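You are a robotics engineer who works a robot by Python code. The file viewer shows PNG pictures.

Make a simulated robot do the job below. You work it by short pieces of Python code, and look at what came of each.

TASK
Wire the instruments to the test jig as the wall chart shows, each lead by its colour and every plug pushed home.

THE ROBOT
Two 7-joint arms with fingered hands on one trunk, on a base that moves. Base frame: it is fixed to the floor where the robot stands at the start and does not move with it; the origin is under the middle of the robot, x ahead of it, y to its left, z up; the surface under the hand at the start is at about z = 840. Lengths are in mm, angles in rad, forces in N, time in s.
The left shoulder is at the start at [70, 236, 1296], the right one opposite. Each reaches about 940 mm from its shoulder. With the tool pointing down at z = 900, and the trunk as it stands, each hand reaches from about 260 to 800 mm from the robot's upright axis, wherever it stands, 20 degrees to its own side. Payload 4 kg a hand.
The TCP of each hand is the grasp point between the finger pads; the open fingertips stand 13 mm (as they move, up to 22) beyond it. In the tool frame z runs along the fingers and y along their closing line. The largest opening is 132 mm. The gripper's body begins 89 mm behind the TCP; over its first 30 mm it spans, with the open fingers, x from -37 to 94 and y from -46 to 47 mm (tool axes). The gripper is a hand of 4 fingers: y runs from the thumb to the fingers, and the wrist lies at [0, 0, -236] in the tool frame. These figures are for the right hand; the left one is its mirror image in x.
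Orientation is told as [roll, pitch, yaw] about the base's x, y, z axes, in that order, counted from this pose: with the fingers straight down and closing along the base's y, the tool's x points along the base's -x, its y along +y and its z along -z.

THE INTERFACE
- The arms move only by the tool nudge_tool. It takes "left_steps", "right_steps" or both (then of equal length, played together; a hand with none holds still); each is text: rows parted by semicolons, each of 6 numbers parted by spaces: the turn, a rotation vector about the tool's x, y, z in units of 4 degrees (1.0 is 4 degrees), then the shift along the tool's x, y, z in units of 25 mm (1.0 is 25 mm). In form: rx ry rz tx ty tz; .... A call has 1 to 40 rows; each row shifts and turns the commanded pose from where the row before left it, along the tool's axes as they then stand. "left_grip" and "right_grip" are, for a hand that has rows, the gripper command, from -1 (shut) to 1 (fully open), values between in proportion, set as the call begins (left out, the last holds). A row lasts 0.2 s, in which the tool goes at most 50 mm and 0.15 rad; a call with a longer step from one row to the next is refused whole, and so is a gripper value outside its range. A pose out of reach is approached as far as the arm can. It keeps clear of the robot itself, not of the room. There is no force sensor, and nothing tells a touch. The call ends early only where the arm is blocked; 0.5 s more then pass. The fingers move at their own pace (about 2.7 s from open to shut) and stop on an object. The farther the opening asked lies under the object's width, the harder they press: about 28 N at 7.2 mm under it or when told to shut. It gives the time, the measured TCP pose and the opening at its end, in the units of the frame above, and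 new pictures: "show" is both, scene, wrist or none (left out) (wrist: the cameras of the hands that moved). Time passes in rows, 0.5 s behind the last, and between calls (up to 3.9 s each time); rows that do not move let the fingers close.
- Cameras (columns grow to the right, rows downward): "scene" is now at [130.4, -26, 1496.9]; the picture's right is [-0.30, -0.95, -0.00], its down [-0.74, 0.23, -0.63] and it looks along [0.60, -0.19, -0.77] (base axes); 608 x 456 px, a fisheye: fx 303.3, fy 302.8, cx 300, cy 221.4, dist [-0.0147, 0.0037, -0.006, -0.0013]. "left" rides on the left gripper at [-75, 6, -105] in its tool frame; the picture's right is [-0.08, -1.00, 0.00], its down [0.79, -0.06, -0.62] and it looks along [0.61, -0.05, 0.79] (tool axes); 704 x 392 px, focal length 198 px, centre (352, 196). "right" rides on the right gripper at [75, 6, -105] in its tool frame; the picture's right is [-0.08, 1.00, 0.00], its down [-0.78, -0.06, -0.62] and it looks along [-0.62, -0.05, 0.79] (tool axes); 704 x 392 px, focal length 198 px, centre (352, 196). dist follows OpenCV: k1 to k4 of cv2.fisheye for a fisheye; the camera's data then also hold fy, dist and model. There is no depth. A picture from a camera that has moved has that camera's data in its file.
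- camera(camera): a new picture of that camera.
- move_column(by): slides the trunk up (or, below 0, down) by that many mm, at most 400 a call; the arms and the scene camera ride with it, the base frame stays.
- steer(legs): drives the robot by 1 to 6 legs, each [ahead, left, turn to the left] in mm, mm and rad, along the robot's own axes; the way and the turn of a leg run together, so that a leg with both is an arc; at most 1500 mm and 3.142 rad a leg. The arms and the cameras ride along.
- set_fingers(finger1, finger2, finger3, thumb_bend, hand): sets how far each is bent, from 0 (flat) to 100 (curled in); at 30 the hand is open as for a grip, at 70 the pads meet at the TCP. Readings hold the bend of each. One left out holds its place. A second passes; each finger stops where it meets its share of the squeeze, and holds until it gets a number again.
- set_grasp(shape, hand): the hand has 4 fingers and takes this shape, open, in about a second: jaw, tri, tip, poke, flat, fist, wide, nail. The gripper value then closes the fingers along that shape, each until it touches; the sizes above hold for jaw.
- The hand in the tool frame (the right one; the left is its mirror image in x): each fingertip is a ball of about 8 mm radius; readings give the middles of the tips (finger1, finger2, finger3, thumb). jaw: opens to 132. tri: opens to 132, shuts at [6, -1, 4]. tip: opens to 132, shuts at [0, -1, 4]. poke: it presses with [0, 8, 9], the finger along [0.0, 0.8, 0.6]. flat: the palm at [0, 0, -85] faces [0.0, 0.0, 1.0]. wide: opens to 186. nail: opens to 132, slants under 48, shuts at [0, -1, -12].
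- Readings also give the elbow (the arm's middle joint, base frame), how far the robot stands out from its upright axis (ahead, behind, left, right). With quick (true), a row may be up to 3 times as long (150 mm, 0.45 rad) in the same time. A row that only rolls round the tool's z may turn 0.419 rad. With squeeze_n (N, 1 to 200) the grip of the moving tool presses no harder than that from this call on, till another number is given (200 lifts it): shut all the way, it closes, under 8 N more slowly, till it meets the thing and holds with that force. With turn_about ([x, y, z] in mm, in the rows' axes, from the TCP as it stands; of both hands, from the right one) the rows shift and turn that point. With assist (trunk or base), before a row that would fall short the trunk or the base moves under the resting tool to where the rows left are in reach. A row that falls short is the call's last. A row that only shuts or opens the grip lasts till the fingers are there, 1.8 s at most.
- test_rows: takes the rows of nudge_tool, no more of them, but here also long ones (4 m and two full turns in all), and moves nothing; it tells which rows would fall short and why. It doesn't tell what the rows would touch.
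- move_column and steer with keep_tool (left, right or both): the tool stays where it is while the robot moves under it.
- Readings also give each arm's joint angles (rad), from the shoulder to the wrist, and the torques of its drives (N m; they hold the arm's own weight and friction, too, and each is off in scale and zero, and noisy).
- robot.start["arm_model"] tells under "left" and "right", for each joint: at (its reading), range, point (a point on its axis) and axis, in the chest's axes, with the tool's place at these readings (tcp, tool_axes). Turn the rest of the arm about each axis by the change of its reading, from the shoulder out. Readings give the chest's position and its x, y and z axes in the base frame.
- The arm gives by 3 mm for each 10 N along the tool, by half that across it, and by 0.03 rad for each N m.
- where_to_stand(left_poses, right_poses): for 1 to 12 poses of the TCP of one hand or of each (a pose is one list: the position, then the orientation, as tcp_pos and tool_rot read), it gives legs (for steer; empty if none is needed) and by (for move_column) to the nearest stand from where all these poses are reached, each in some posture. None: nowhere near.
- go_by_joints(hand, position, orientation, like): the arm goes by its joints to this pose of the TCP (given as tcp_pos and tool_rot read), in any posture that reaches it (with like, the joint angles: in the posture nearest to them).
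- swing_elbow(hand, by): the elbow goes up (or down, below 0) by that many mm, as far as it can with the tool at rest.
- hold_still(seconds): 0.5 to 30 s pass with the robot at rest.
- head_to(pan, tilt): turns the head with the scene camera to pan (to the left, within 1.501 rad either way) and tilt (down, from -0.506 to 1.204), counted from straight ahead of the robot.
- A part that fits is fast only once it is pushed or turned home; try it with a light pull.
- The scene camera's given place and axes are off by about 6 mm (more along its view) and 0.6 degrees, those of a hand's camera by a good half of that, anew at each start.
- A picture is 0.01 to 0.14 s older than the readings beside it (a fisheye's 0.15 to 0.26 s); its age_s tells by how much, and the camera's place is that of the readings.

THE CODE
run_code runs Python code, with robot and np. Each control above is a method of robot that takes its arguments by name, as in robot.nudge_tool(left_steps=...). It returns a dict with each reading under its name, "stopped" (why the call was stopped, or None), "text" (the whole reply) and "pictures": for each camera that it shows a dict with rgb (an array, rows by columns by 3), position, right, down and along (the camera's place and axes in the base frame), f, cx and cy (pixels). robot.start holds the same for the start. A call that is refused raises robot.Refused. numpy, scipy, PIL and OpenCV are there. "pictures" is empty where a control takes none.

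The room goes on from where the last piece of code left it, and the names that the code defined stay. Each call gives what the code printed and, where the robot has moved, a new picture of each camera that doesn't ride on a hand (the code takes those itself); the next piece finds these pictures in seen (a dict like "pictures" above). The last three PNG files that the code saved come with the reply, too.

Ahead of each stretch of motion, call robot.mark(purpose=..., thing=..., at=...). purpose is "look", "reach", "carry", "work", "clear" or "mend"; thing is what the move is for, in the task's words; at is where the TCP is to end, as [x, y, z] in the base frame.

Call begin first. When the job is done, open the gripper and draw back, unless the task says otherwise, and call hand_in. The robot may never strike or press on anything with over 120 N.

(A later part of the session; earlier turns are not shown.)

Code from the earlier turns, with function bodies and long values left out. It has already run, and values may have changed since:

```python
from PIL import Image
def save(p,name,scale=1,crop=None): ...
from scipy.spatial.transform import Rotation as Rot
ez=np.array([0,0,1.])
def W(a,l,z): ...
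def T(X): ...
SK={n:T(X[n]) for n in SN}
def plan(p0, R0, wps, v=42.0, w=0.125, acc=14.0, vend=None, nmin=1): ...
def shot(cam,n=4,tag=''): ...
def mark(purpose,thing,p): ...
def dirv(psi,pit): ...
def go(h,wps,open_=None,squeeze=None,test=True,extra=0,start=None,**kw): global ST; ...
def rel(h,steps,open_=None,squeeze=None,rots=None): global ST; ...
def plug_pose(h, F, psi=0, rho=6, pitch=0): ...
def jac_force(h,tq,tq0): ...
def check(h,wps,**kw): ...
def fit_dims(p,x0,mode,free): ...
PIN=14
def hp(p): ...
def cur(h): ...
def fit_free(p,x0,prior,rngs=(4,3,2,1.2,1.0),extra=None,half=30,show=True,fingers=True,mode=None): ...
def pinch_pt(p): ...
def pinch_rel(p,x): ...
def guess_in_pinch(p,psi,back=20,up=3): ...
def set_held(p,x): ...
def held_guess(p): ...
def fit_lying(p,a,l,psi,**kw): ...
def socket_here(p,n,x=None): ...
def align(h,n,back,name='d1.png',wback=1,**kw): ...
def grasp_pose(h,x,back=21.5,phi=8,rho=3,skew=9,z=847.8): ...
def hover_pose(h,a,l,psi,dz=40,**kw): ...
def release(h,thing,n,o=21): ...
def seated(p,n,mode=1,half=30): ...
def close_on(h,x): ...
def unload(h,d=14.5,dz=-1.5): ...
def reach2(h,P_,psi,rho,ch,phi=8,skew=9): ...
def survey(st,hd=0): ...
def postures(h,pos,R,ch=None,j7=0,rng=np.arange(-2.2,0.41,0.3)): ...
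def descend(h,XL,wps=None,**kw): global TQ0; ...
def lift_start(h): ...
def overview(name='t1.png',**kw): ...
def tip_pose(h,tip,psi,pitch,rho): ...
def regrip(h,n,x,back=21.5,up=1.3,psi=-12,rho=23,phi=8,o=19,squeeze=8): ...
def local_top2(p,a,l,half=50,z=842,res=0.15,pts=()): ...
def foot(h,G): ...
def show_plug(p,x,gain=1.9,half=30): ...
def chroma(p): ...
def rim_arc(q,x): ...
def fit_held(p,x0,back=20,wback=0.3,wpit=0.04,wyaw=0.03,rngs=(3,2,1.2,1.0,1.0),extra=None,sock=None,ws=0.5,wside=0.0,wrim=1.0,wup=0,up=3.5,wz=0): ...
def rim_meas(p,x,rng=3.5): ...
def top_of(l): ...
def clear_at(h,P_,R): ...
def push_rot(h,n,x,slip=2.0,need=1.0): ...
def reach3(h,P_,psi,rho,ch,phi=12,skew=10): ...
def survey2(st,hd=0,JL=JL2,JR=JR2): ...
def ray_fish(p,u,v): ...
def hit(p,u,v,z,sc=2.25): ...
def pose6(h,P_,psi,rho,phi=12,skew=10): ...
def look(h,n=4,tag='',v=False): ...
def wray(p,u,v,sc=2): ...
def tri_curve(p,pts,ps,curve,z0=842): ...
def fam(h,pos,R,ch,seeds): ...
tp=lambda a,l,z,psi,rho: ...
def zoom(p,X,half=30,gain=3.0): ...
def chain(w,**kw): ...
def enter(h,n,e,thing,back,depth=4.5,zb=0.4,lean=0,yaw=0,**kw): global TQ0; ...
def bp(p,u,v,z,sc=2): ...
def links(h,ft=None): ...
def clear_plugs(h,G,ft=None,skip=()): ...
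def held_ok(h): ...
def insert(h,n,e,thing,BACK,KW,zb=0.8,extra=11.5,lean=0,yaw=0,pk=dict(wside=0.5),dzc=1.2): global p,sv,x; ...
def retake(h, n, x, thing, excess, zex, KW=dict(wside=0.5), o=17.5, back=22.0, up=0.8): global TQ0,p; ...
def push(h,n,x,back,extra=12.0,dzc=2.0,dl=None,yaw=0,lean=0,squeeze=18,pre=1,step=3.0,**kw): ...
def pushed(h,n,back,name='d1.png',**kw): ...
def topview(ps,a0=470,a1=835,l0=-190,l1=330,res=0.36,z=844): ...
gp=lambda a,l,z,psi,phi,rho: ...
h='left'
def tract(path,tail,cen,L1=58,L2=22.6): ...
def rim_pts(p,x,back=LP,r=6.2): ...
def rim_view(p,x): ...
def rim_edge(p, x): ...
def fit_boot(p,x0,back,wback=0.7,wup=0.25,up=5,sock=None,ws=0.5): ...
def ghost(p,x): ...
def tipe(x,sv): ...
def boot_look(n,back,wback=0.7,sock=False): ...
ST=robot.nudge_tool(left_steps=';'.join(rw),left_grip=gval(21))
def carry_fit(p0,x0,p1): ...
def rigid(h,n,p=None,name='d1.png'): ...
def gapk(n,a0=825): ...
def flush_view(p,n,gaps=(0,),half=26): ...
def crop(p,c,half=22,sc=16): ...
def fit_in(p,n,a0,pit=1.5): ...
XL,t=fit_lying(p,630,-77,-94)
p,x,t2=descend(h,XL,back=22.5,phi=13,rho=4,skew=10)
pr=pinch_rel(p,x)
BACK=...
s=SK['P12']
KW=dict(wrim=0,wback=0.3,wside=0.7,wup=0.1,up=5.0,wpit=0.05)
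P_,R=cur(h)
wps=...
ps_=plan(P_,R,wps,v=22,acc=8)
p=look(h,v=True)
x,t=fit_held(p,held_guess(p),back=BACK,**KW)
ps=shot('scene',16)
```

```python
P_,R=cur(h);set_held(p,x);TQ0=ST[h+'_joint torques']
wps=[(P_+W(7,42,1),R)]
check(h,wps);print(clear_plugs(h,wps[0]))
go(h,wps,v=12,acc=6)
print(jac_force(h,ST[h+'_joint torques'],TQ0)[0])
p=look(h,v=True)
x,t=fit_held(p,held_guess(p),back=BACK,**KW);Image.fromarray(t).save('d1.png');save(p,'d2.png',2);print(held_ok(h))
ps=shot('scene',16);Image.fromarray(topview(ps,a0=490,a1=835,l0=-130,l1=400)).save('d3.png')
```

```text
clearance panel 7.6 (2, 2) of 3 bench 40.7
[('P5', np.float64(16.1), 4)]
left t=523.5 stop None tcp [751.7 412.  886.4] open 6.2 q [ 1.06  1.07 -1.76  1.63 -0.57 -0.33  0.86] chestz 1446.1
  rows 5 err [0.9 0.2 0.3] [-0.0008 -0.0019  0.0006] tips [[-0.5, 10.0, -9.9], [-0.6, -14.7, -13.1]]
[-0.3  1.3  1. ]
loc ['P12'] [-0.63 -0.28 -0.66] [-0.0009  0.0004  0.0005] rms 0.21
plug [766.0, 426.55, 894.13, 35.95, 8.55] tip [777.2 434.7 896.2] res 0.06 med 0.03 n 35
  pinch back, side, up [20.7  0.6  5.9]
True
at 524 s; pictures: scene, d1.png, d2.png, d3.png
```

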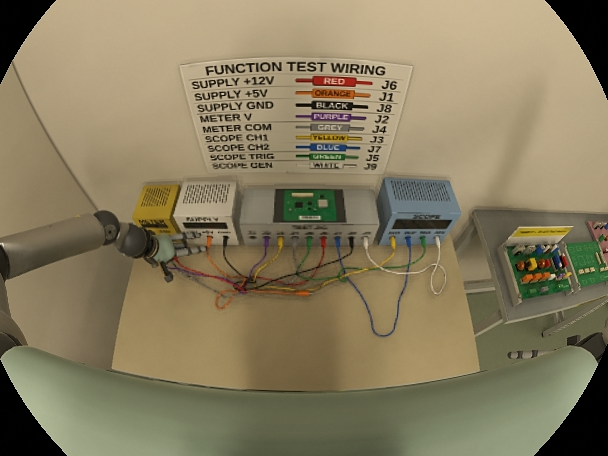

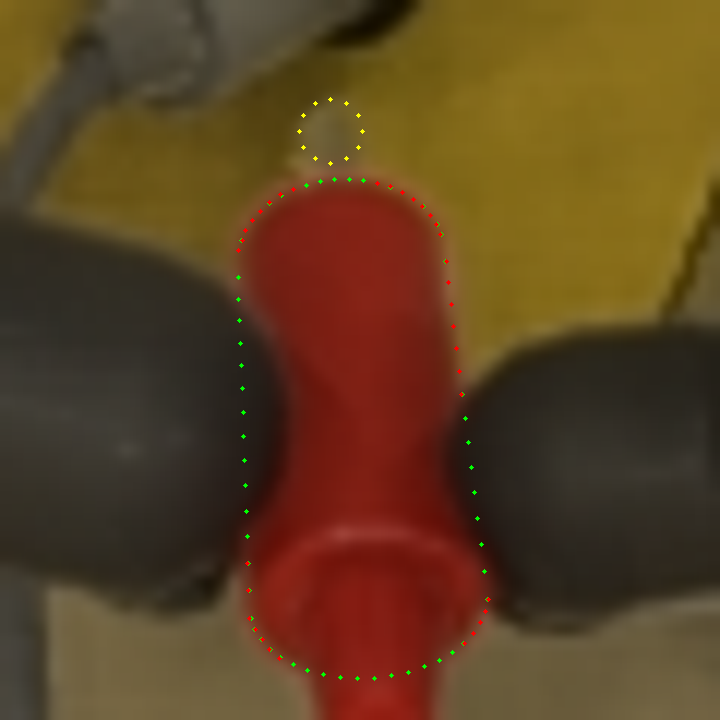

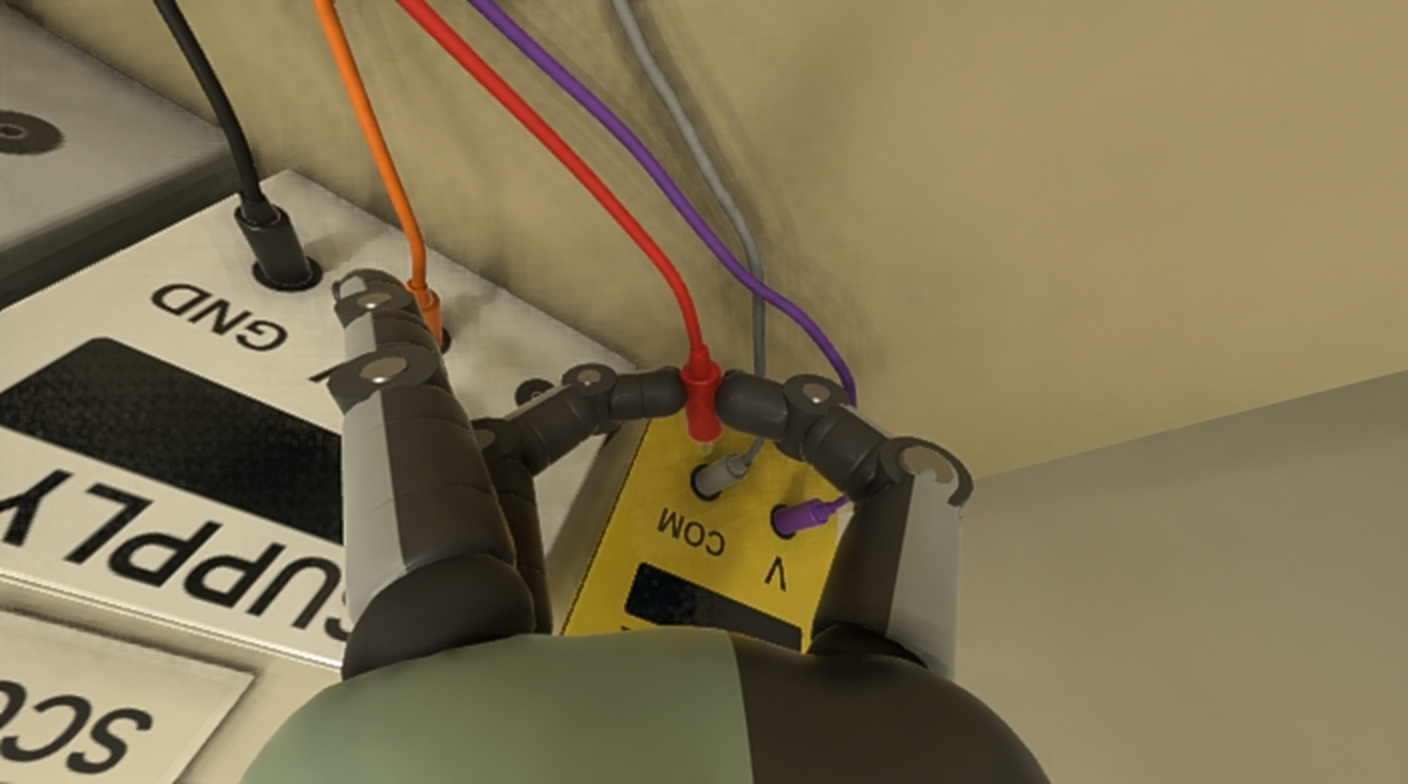

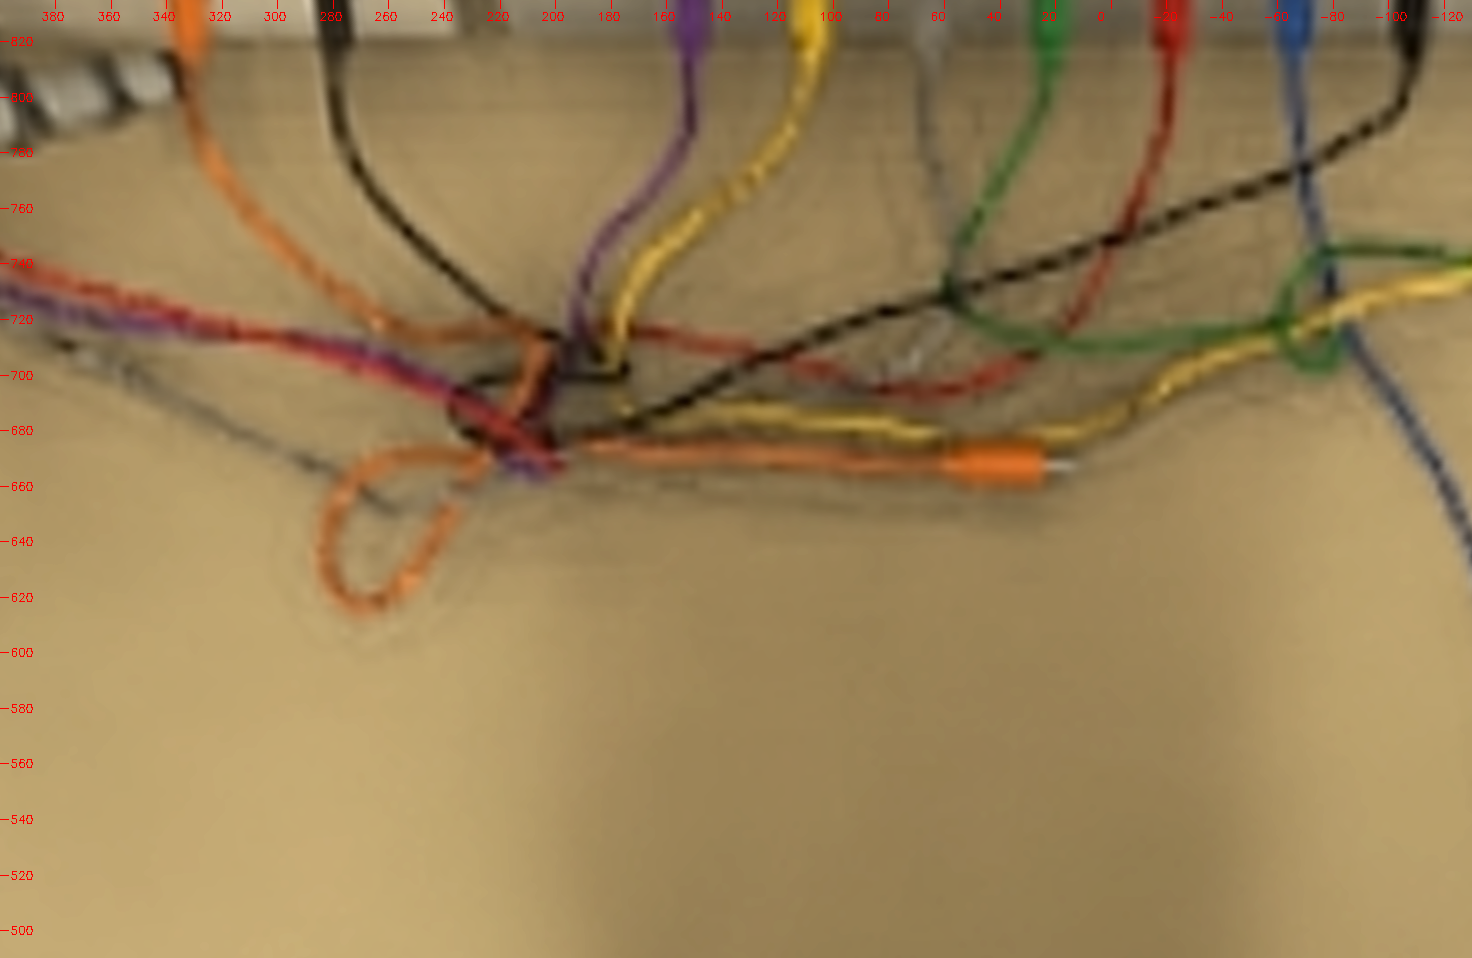

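```python
set_held(p,x);s=SK['P12']
for rho in(12,15):
  for psi,pit in((-2,4),(-2,6),(0,8)):
    Q=plug_pose(h,(s[0]-5,s[1],s[2]),psi=psi,rho=rho,pitch=pit)
    print(rho,psi,pit,[(round(float(a),1),i) for a,i in clear_at(h,*Q)[:4]],[(n_,float(d_),j) for n_,d_,j in clear_plugs(h,Q)],[(n_,float(d_),j) for n_,d_,j in clear_plugs(h,(Q[0]+W(1,0,-6),Q[1]))])
```

```text
12 -2 4 [(0.7, 10), (6.0, 9), (10.5, 14), (12.0, 13)] [('COM', 19.5, 3), ('P5', 9.2, 1), ('GND', 4.1, 6)] [('COM', 15.7, 3), ('P5', 6.2, 1), ('GND', -1.2, 6)]
12 -2 6 [(4.0, 10), (9.3, 9), (11.4, 14), (12.0, 13)] [('COM', 19.0, 3), ('P5', 8.9, 1), ('GND', 3.7, 6)] [('COM', 15.3, 3), ('P5', 6.1, 1), ('GND', -1.5, 6)]
12 0 8 [(8.6, 10), (10.0, 2), (11.9, 9), (13.2, 13)] [('COM', 19.0, 3), ('P5', 7.3, 1), ('GND', 3.1, 6)] [('COM', 15.5, 3), ('P5', 4.7, 1), ('GND', -2.2, 6)]
15 -2 4 [(0.4, 10), (5.9, 9), (10.3, 14), (11.8, 13)] [('COM', 16.4, 3), ('P5', 10.7, 1), ('GND', 9.0, 6)] [('COM', 12.9, 3), ('P5', 7.5, 1), ('GND', 3.6, 6)]
15 -2 6 [(3.6, 10), (9.2, 9), (11.0, 14), (11.8, 13)] [('COM', 15.9, 3), ('P5', 10.4, 1), ('GND', 8.6, 6)] [('COM', 12.5, 3), ('P5', 7.4, 1), ('GND', 3.2, 6)]
15 0 8 [(8.3, 10), (10.7, 2), (12.0, 9), (12.9, 13)] [('COM', 16.0, 3), ('P5', 8.8, 1), ('GND', 8.0, 6)] [('COM', 12.7, 3), ('P5', 6.0, 1), ('GND', 2.5, 6)]
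at 524 s; pictures: none, as the robot has not moved
```

```python
P_,R=cur(h)
wps=[plug_pose(h,(778,398,895),psi=18,rho=15,pitch=7),plug_pose(h,(s[0]-25,s[1],s[2]+1),psi=0,rho=16,pitch=6)]
check(h,wps)
ps_=plan(P_,R,wps,v=26,acc=9);print(len(ps_),[(k,c) for k,c in enumerate([clear_plugs(h,q) for q in ps_]) if c and min(z[1] for z in c)<10])
go(h,wps,v=26,acc=9)
BACK=20.7;KW=dict(wrim=0,wback=0.5,wside=0.7,wup=0.1,up=5.9,wpit=0.05)
p,x,sv,e=align(h,'P12',BACK,name='d1.png',**KW);print(held_ok(h));save(p,'d2.png',2);PG=p;XG=x.copy()
```

```text
clearance panel 9.1 (0, 2) of 8 bench 32.1
8 []
left t=525.6 stop None tcp [781.1 364.1 878. ] open 6.2 q [ 1.18  0.9  -1.86  1.38 -0.64  0.05  0.32] chestz 1443.6
  rows 8 err [ 1.9 -0.2  1.3] [ 0.0002 -0.0032 -0.0012] tips [[-0.5, 10.0, -9.9], [-0.6, -14.7, -13.1]]
loc ['P12'] [-0.67  0.49 -1.34] [-0.0003  0.0002  0.0011] rms 0.11
plug [801.21, 369.34, 885.72, 0.96, 9.62] tip [815.  369.6 888.1] res 0.11 med 0.05 n 35
  pinch back, side, up [20.8  0.6  6.6]
socket P12 offset from map [-0.08 -0.19] n 25
tip - socket [-9.63  0.77  4.21] [11.0, 74.0, 14.0, 56.0]
True
at 526 s; pictures: scene, d1.png, d2.png
```

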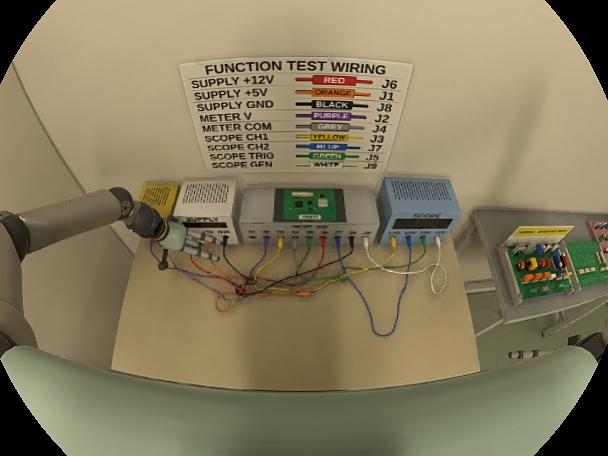

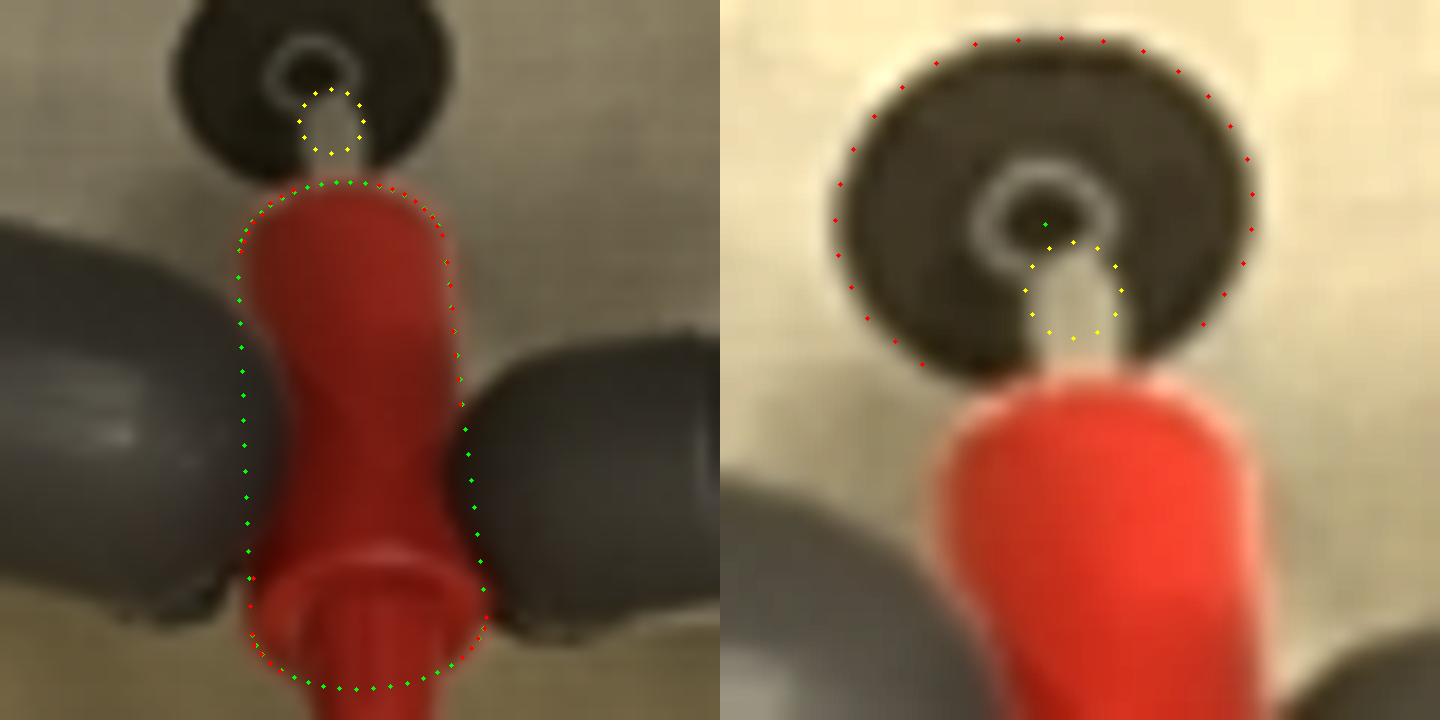

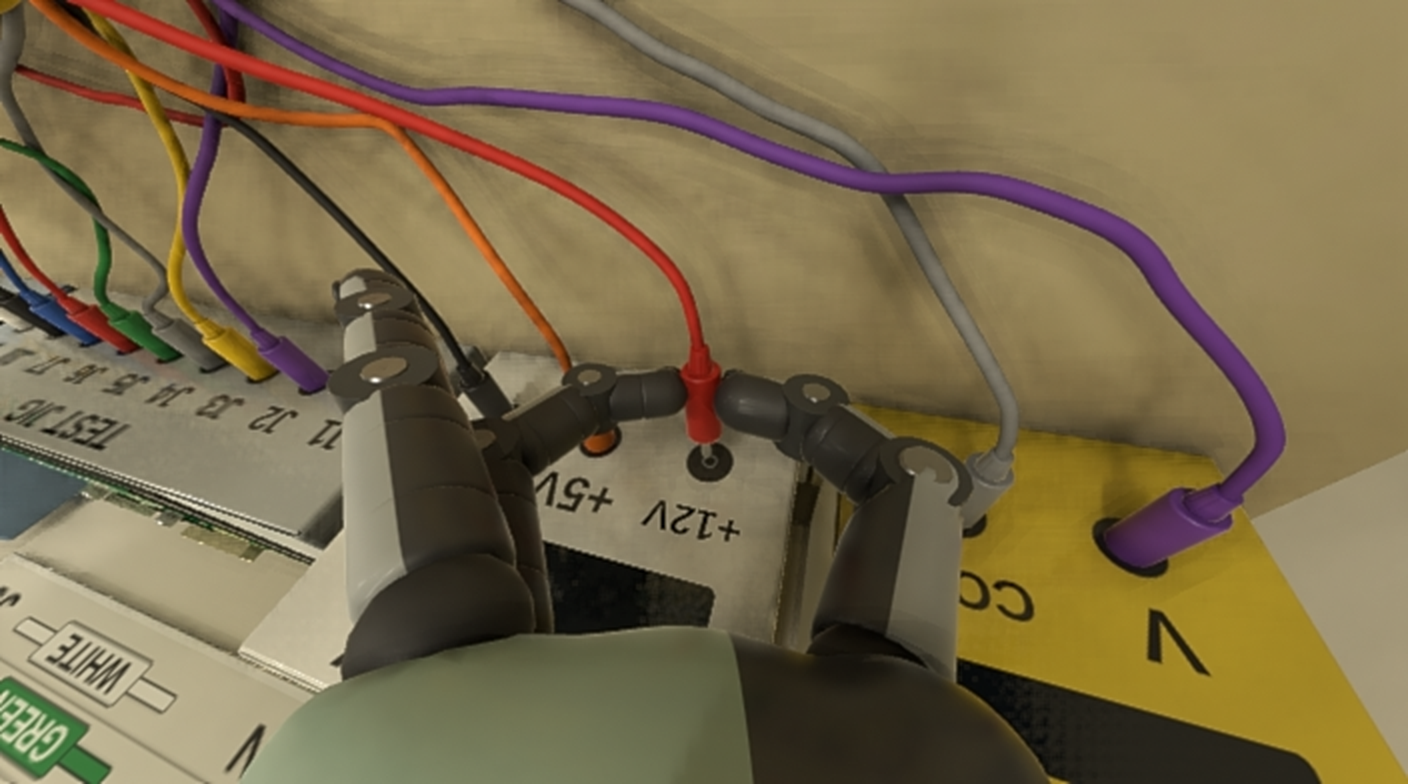

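```python
P_,R=cur(h);mark('work','red plug',P_+W(-e[0]+14,-e[1],-e[2]))
rel(h,[(3.5,-0.6,-3.2),(4.0,-0.2,-1.0)])
p,x,sv,e=rigid(h,'P12');print(held_ok(h))
xx,t=fit_held(p,x,back=BACK,**KW);print(T(W(*xx[:3])+PIN*dirv(xx[3],xx[4]))-sv)
```

```text
left t=526.7 stop None tcp [788.6 364.3 873. ] open 5.9 q [ 1.17  0.87 -1.86  1.34 -0.64  0.06  0.31] chestz 1443.6
  asked [ 7.5 -0.8 -4.2] moved [ 8.8 -1.8 -4.6] turned [-0.01  0.04 -0.12] tips [[-0.5, 10.0, -9.9], [-0.6, -14.7, -13.1]] tq [16.27, 4.22, 8.8, 1.09, 0.75, 0.08, -0.1]
loc ['P12'] [-0.48  0.78 -0.34] [-0.0003 -0.0002  0.0013] rms 0.09
socket P12 offset from map [-0.06 -0.2 ] n 24
[809.65 368.44 880.79   0.92   9.59] tip - socket [-1.19 -0.15 -0.71]
True
plug [809.51, 368.56, 880.98, 1.85, 10.55] tip [823.3 369.  883.5] res 0.11 med 0.06 n 35
  pinch back, side, up [20.6  0.5  6.8]
[-1.37597448  0.19658547 -0.29631058]
at 527 s; pictures: scene, d1.png
```

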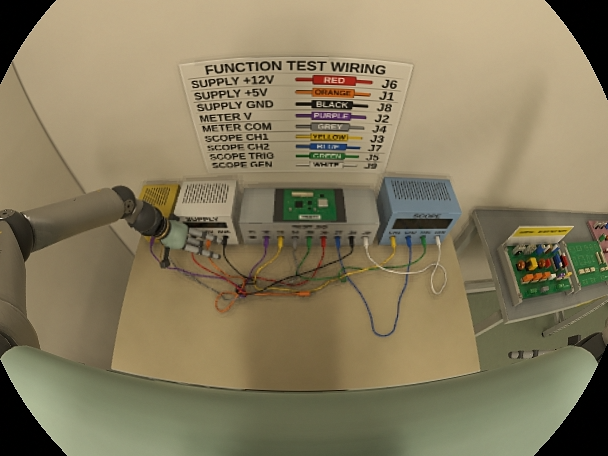

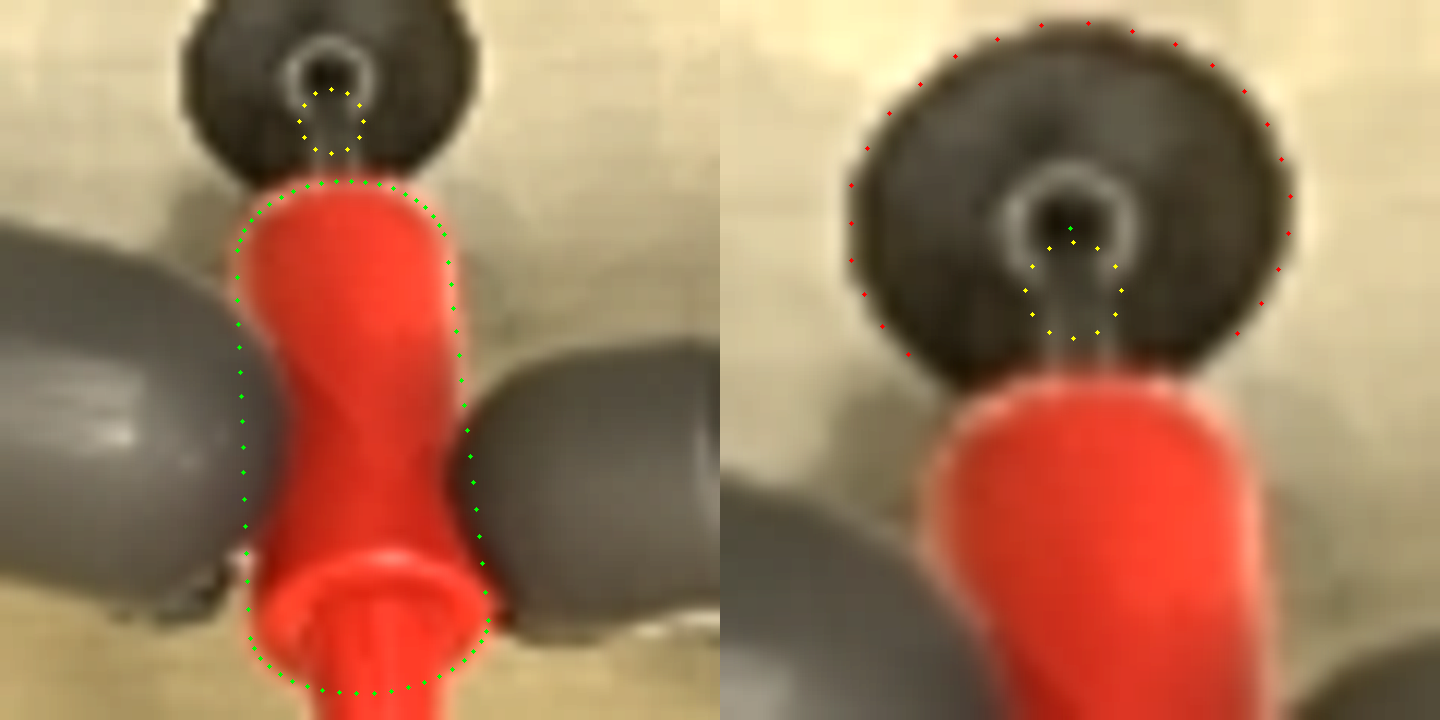

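```python
TQ0=ST[h+'_joint torques']
rel(h,[(1.5,0,0.5),(1.6,0,0.4),(1.6,0,0.4)])
print(jac_force(h,ST[h+'_joint torques'],TQ0)[0])
KW.update(up=6.7,wpit=0.02)
p,x,sv,e=align(h,'P12',BACK,name='d1.png',**KW);print(held_ok(h))
```

```text
left t=527.6 stop None tcp [791.9 364.1 874.4] open 5.8 q [ 1.18  0.87 -1.85  1.33 -0.65  0.07  0.32] chestz 1443.6
  asked [ 4.7 -0.   1.3] moved [ 3.5 -3.   1.8] turned [0.01 0.07 0.03] tips [[-0.5, 10.0, -9.9], [-0.6, -14.7, -13.1]] tq [16.65, 4.17, 8.95, 0.82, 0.85, 0.09, -0.05]
[ 0.7  0.1 -0.1]
loc ['P12'] [-0.63  2.38 -0.02] [ 0.0001 -0.0004  0.0019] rms 0.21
plug [812.87, 368.21, 882.46, 3.12, 12.29] tip [826.5 369.  885.4] res 0.09 med 0.05 n 35
  pinch back, side, up [20.6  0.4  7.9]
socket P12 offset from map [-0.12 -0.15] n 23
tip - socket [1.89 0.2  1.55] [11.0, 73.0, 14.0, 56.0]
True
at 528 s; pictures: scene, d1.png
```

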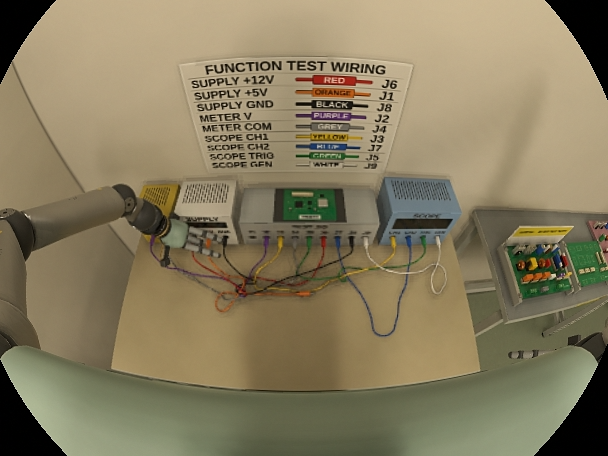

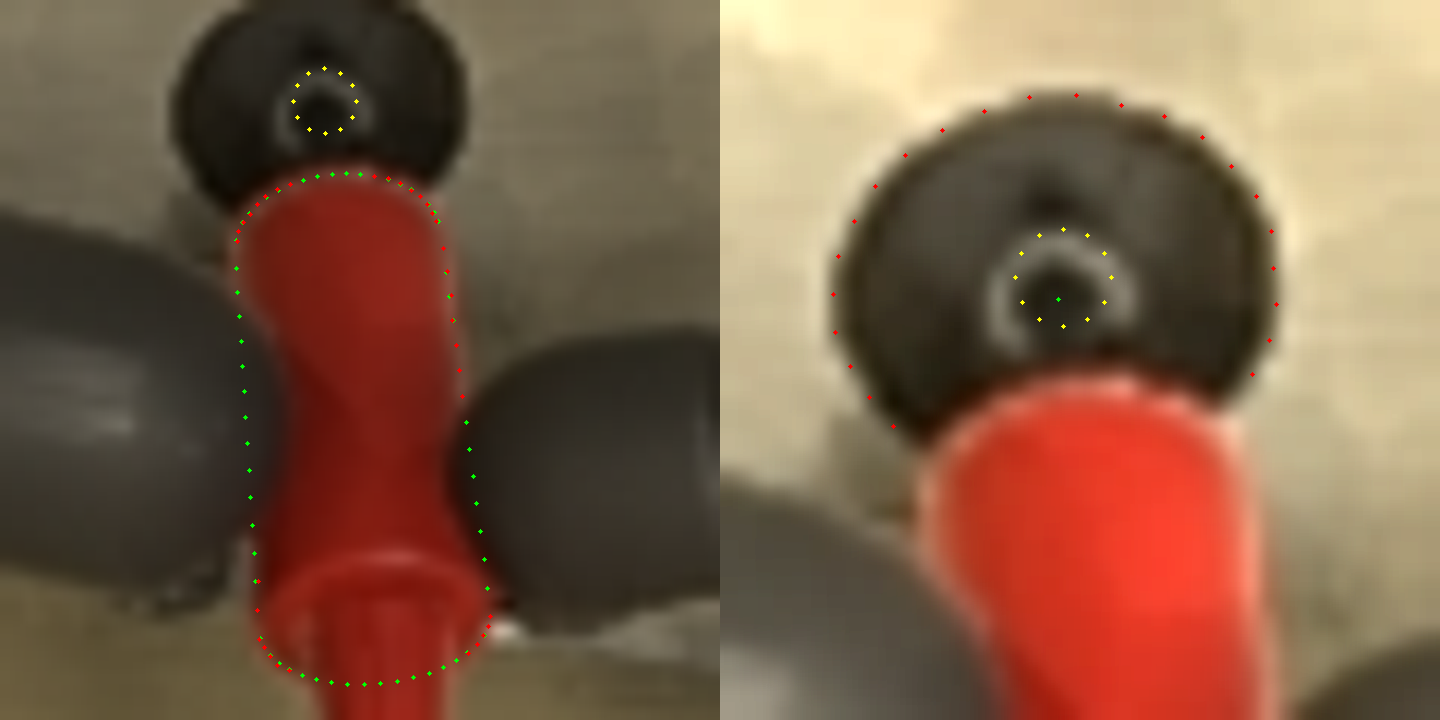

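```python
rel(h,[(1.3,0.2,0.9),(0.9,0.2,1.5),(0.7,0.2,1.5),(0.7,0.2,1.3)])
print(jac_force(h,ST[h+'_joint torques'],TQ0)[0])
p,x,sv,e=align(h,'P12',BACK,name='d1.png',**KW);print(held_ok(h),clear_at(h,*cur(h))[:3])
```

```text
left t=529.0 stop None tcp [794.9 365.2 881.1] open 5.8 q [ 1.18  0.87 -1.85  1.33 -0.66  0.07  0.32] chestz 1443.6
  asked [3.6 0.8 5.2] moved [1.7 1.5 4.3] turned [ 0.03  0.04 -0.07] tips [[-0.5, 10.0, -9.9], [0.1, -15.7, -12.0]] tq [18.08, 3.8, 10.31, 0.76, 1.6, 0.05, -0.1]
[ 2.5 -0.5  1. ]
loc ['P12', 'J1'] [-0.23  0.48  1.1 ] [-0.0024 -0.0011  0.002 ] rms 0.28
plug [814.01, 369.06, 884.3, 1.15, 4.12] tip [828.  369.3 885.3] res 0.09 med 0.02 n 33
  pinch back, side, up [20.6 -0.4  8.2]
socket P12 offset from map [-0.04 -0.18] n 19
tip - socket [3.33 0.51 1.45] [15.0, 73.0, 20.0, 56.0]
True [(np.float64(11.068993028901673), 10), (np.float64(14.319819327455434), 2), (np.float64(14.758900051580781), 9)]
at 529 s; pictures: scene, d1.png
```

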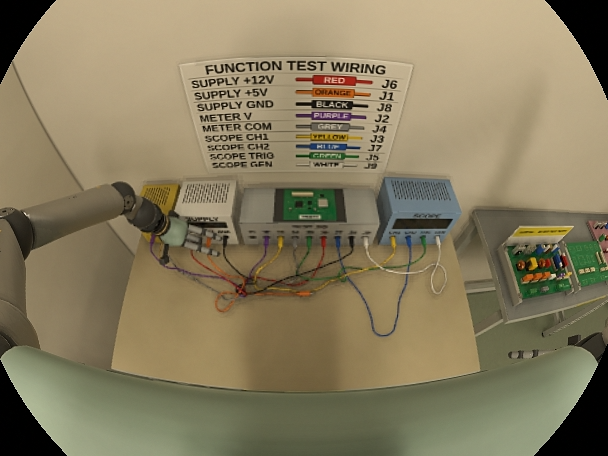

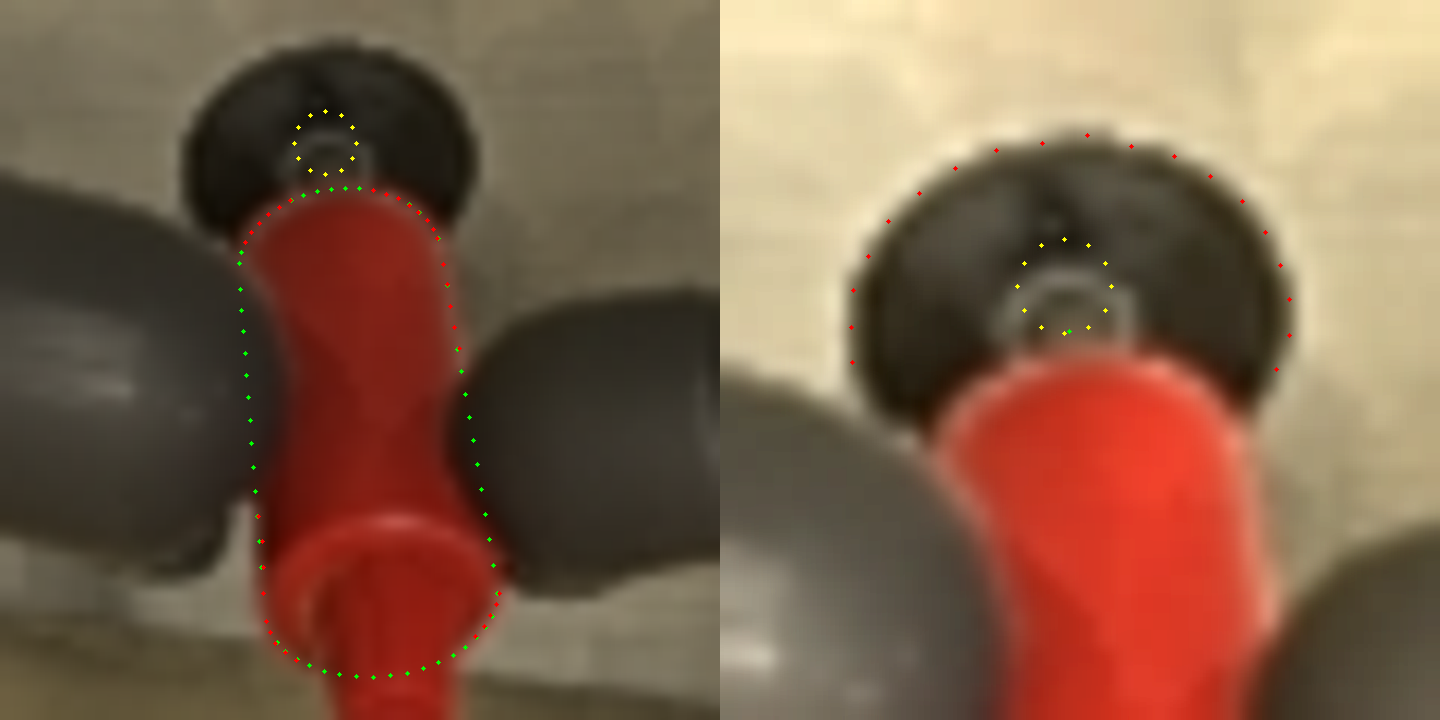

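```python
rel(h,[(1,0,0.3),(2.5,0,0.2),(2.5,0,0.1),(2.5,0,0.1)],squeeze=10)
print(jac_force(h,ST[h+'_joint torques'],TQ0)[0],held_ok(h))
p=look(h,v=True);x,t0=fit_in(p,'P12',819.5);Image.fromarray(t0).save('d1.png');print(clear_at(h,*cur(h))[:3])
```

```text
left t=530.2 stop None tcp [802.  367.3 880.4] open 5.1 q [ 1.19  0.85 -1.85  1.3  -0.67  0.09  0.31] chestz 1442.9
  asked [8.5 0.  0.7] moved [8.1 0.3 0.5] turned [0.19 0.17 0.03] tips [[0.3, 9.3, -9.3], [0.7, -15.1, -11.6]] tq [19.36, 2.75, 11.22, 0.38, 2.32, -0.13, -0.19]
[ 5.7 -1.4 -0.4] True
loc ['P12'] [-0.71  0.54  0.08] [-0.0018 -0.0001  0.0017] rms 0.11
socket P12 offset from map [0.05 0.08] n 16
plug [819.83, 369.12, 884.02, -1.81, 1.97] tip [833.8 368.7 884.5] res 0.11 med 0.05 n 32
  pinch back, side, up [19.2 -0.3  7.7]
GAP 4.8
[(np.float64(3.392451139290074), 10), (np.float64(4.365911431405834), 2), (np.float64(6.966806354803566), 9)]
at 530 s; pictures: scene, d1.png
```

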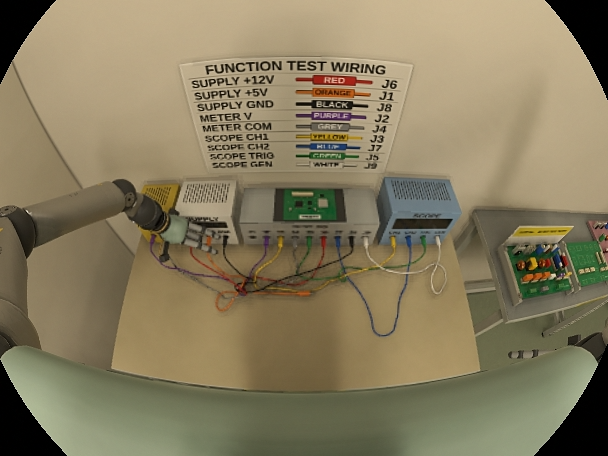

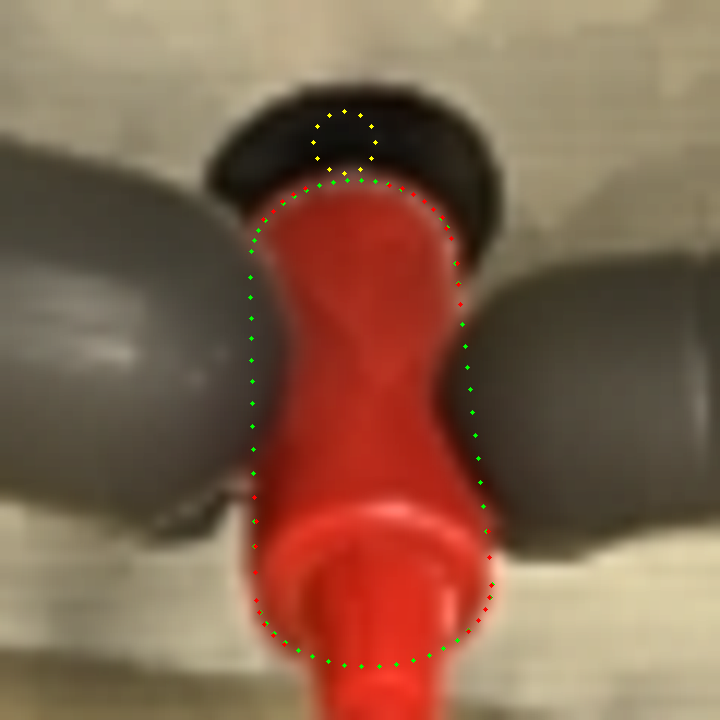

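```python
P_,R=cur(h);rv=np.array([0,-3.5,-2.0]);R2=Rot.from_rotvec(W(*np.radians(rv))).as_matrix()@R
da,dz=-5.2,-6.9
print([(round(float(a),1),i) for a,i in clear_at(h,P_+W(da+3+5,0,dz),R2)[:4]],clear_plugs(h,(P_+W(da+3,0,dz),R2)))
mark('mend','red plug',P_+W(da+3,0,dz))
rel(h,[(da*0.3,0,dz*0.05),(da*0.35,0,dz*0.4),(da*0.35,0,dz*0.55)],open_=17.5,rots=[rv*0,rv*0.5,rv*0.5])
p=look(h,v=True);x,t=fit_in(p,'P12',819.5);Image.fromarray(t).save('d1.png');save(p,'d2.png',2)
print(clear_plugs(h,cur(h)))
```

```text
[(5.1, 10), (5.6, 2), (5.8, 13), (6.5, 14)] [('COM', np.float64(11.8), 3), ('P5', np.float64(10.6), 1), ('GND', np.float64(8.2), 6)]
left t=531.4 stop None tcp [798.6 364.1 874.9] open 15.8 q [ 1.16  0.89 -1.85  1.34 -0.59  0.05  0.26] chestz 1442.7
  asked [-5.2  0.  -6.9] moved [-1.8 -2.3 -5.2] turned [-0.03 -3.68 -2.2 ] tips [[-0.1, 16.7, -9.8], [-1.2, -19.9, -11.9]] tq [15.69, 4.86, 9.04, 1.57, 1.01, 0.09, -0.15]
loc ['P12'] [-0.79  1.81 -1.38] [-0.0013  0.0003  0.0024] rms 0.21
socket P12 offset from map [-0.05  0.11] n 22
plug [819.35, 368.57, 884.09, 2.54, 1.84] tip [833.3 369.2 884.5] res 0.09 med 0.03 n 54
  pinch back, side, up [22.1 -2.6  2.1]
GAP 5.3
[('COM', np.float64(7.4), 3), ('P5', np.float64(6.4), 1), ('GND', np.float64(7.6), 6)]
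at 531 s; pictures: scene, d1.png, d2.png
```

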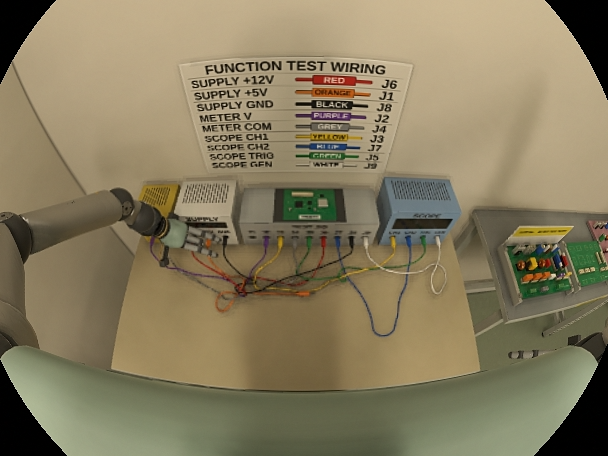

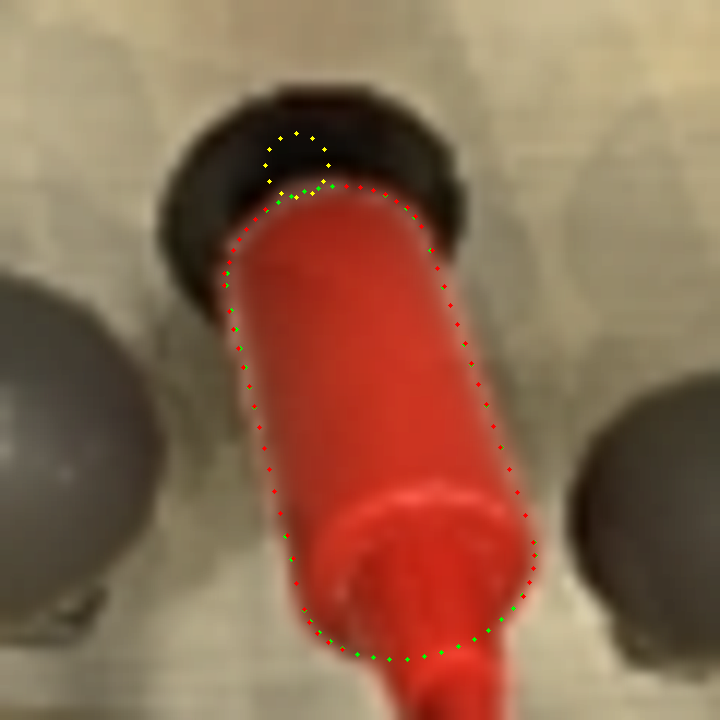

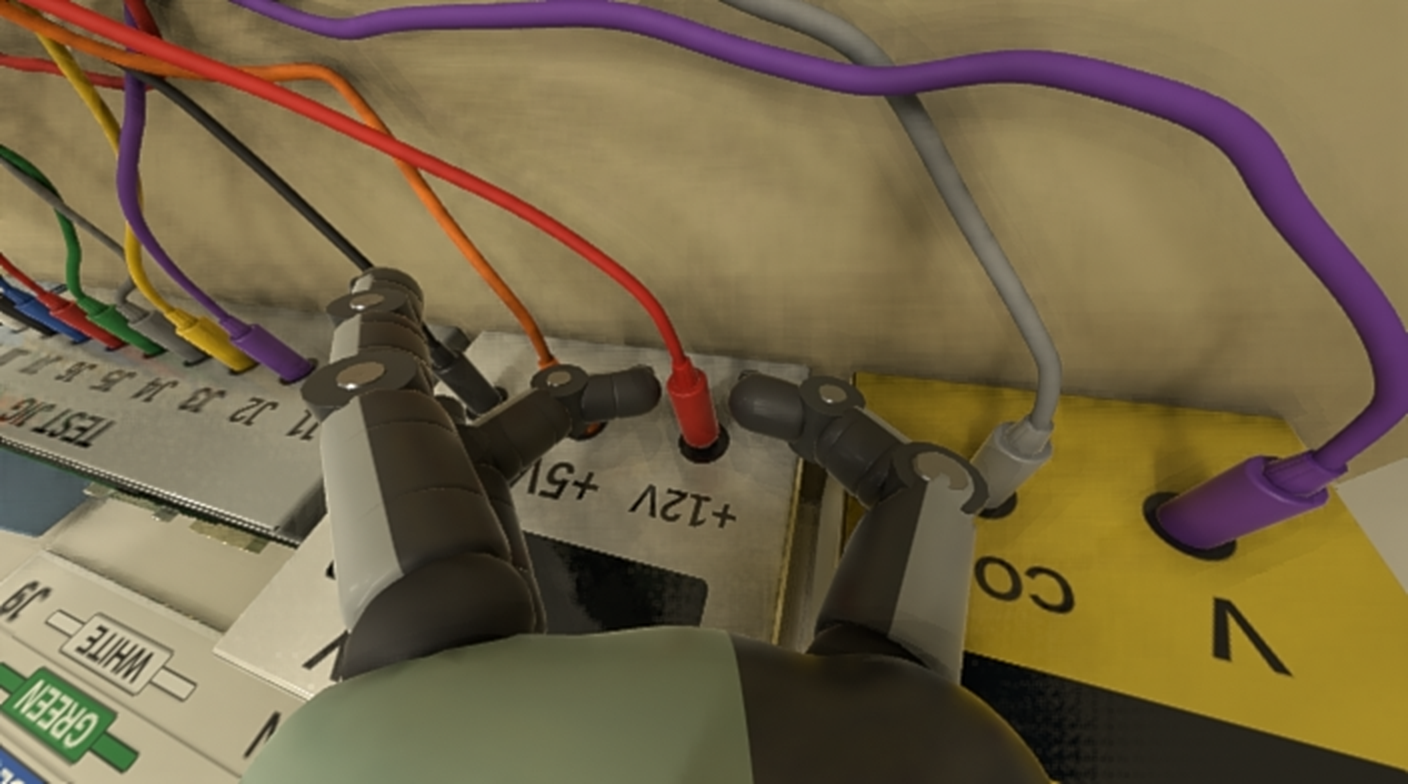

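```python
rel(h,[(0.3,0,-0.9),(0,0,0),(0,0,0)],open_=0,squeeze=14);TQ0=ST[h+'_joint torques']
p=look(h,v=True);x,t=fit_in(p,'P12',819.5);set_held(p,x);pr=pinch_rel(p,x);print(held_ok(h),clear_plugs(h,cur(h)),ST[h+'_bend'])
if held_ok(h) and 20<pr[0]<24 and -0.5<pr[2]<3:
    mark('work','red plug',cur(h)[0]+W(5,0,0))
    rel(h,[(0,0,0),(1,0,0.4)]+[(2.85,0,0.2)]*6,squeeze=18)
    print(jac_force(h,ST[h+'_joint torques'],TQ0)[0],held_ok(h))
    p=look(h,v=True);x,t2=fit_in(p,'P12',824);set_held(p,x);t=np.hstack([t,t2]);print(clear_at(h,*cur(h))[:3],clear_plugs(h,cur(h)))
Image.fromarray(t).save('d1.png')
```

```text
left t=533.2 stop None tcp [799.5 365.4 873.9] open 8.9 q [ 1.16  0.88 -1.85  1.34 -0.59  0.05  0.26] chestz 1442.7
  asked [ 0.3 -0.  -0.9] moved [-0.2 -1.4 -0. ] turned [ 0.13 -0.05 -0.11] tips [[0.5, 12.2, -11.3], [0.3, -13.4, -13.3]] tq [16.5, 5.14, 9.37, 0.96, 1.22, -0.01, -0.1]
loc ['P12'] [-0.63  1.17 -0.48] [-0.0015  0.      0.0021] rms 0.16
socket P12 offset from map [0.04 0.05] n 19
plug [819.2, 369.0, 884.01, -0.57, 1.74] tip [833.2 368.9 884.4] res 0.16 med 0.08 n 30
  pinch back, side, up [23.3 -0.   2.7]
GAP 5.4
True [('COM', np.float64(14.1), 3), ('P5', np.float64(9.8), 1), ('GND', np.float64(6.6), 6)] [18.0, 73.0, 18.0, 90.0]
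left t=535.1 stop None tcp [806.6 365.7 873.5] open 8.4 q [ 1.16  0.85 -1.84  1.28 -0.61  0.08  0.25] chestz 1443.8
  asked [18.1 -0.   1.6] moved [ 8.3 -1.1 -0.1] turned [ 0.19  0.44 -0.17] tips [[0.4, 11.8, -11.4], [0.5, -13.5, -13.6]] tq [24.9, 1.68, 15.92, -2.34, 5.6, -1.3, -0.17]
[18.5 -2.6 -4.5] True
loc ['P12'] [-0.67  1.02 -0.41] [-0.0016 -0.      0.002 ] rms 0.15
socket P12 offset from map [0.03 0.08] n 16
plug [824.79, 368.88, 884.24, -0.08, 2.02] tip [838.8 368.9 884.7] res 0.13 med 0.06 n 31
  pinch back, side, up [21.1 -0.7  2.4]
GAP -0.1
[(np.float64(2.891295315817615), 10), (np.float64(4.231936454808306), 2), (np.float64(5.004365356946096), 13)] [('COM', np.float64(14.0), 3), ('P5', np.float64(7.9), 1), ('GND', np.float64(6.7), 6)]
at 535 s; pictures: scene, d1.png
```

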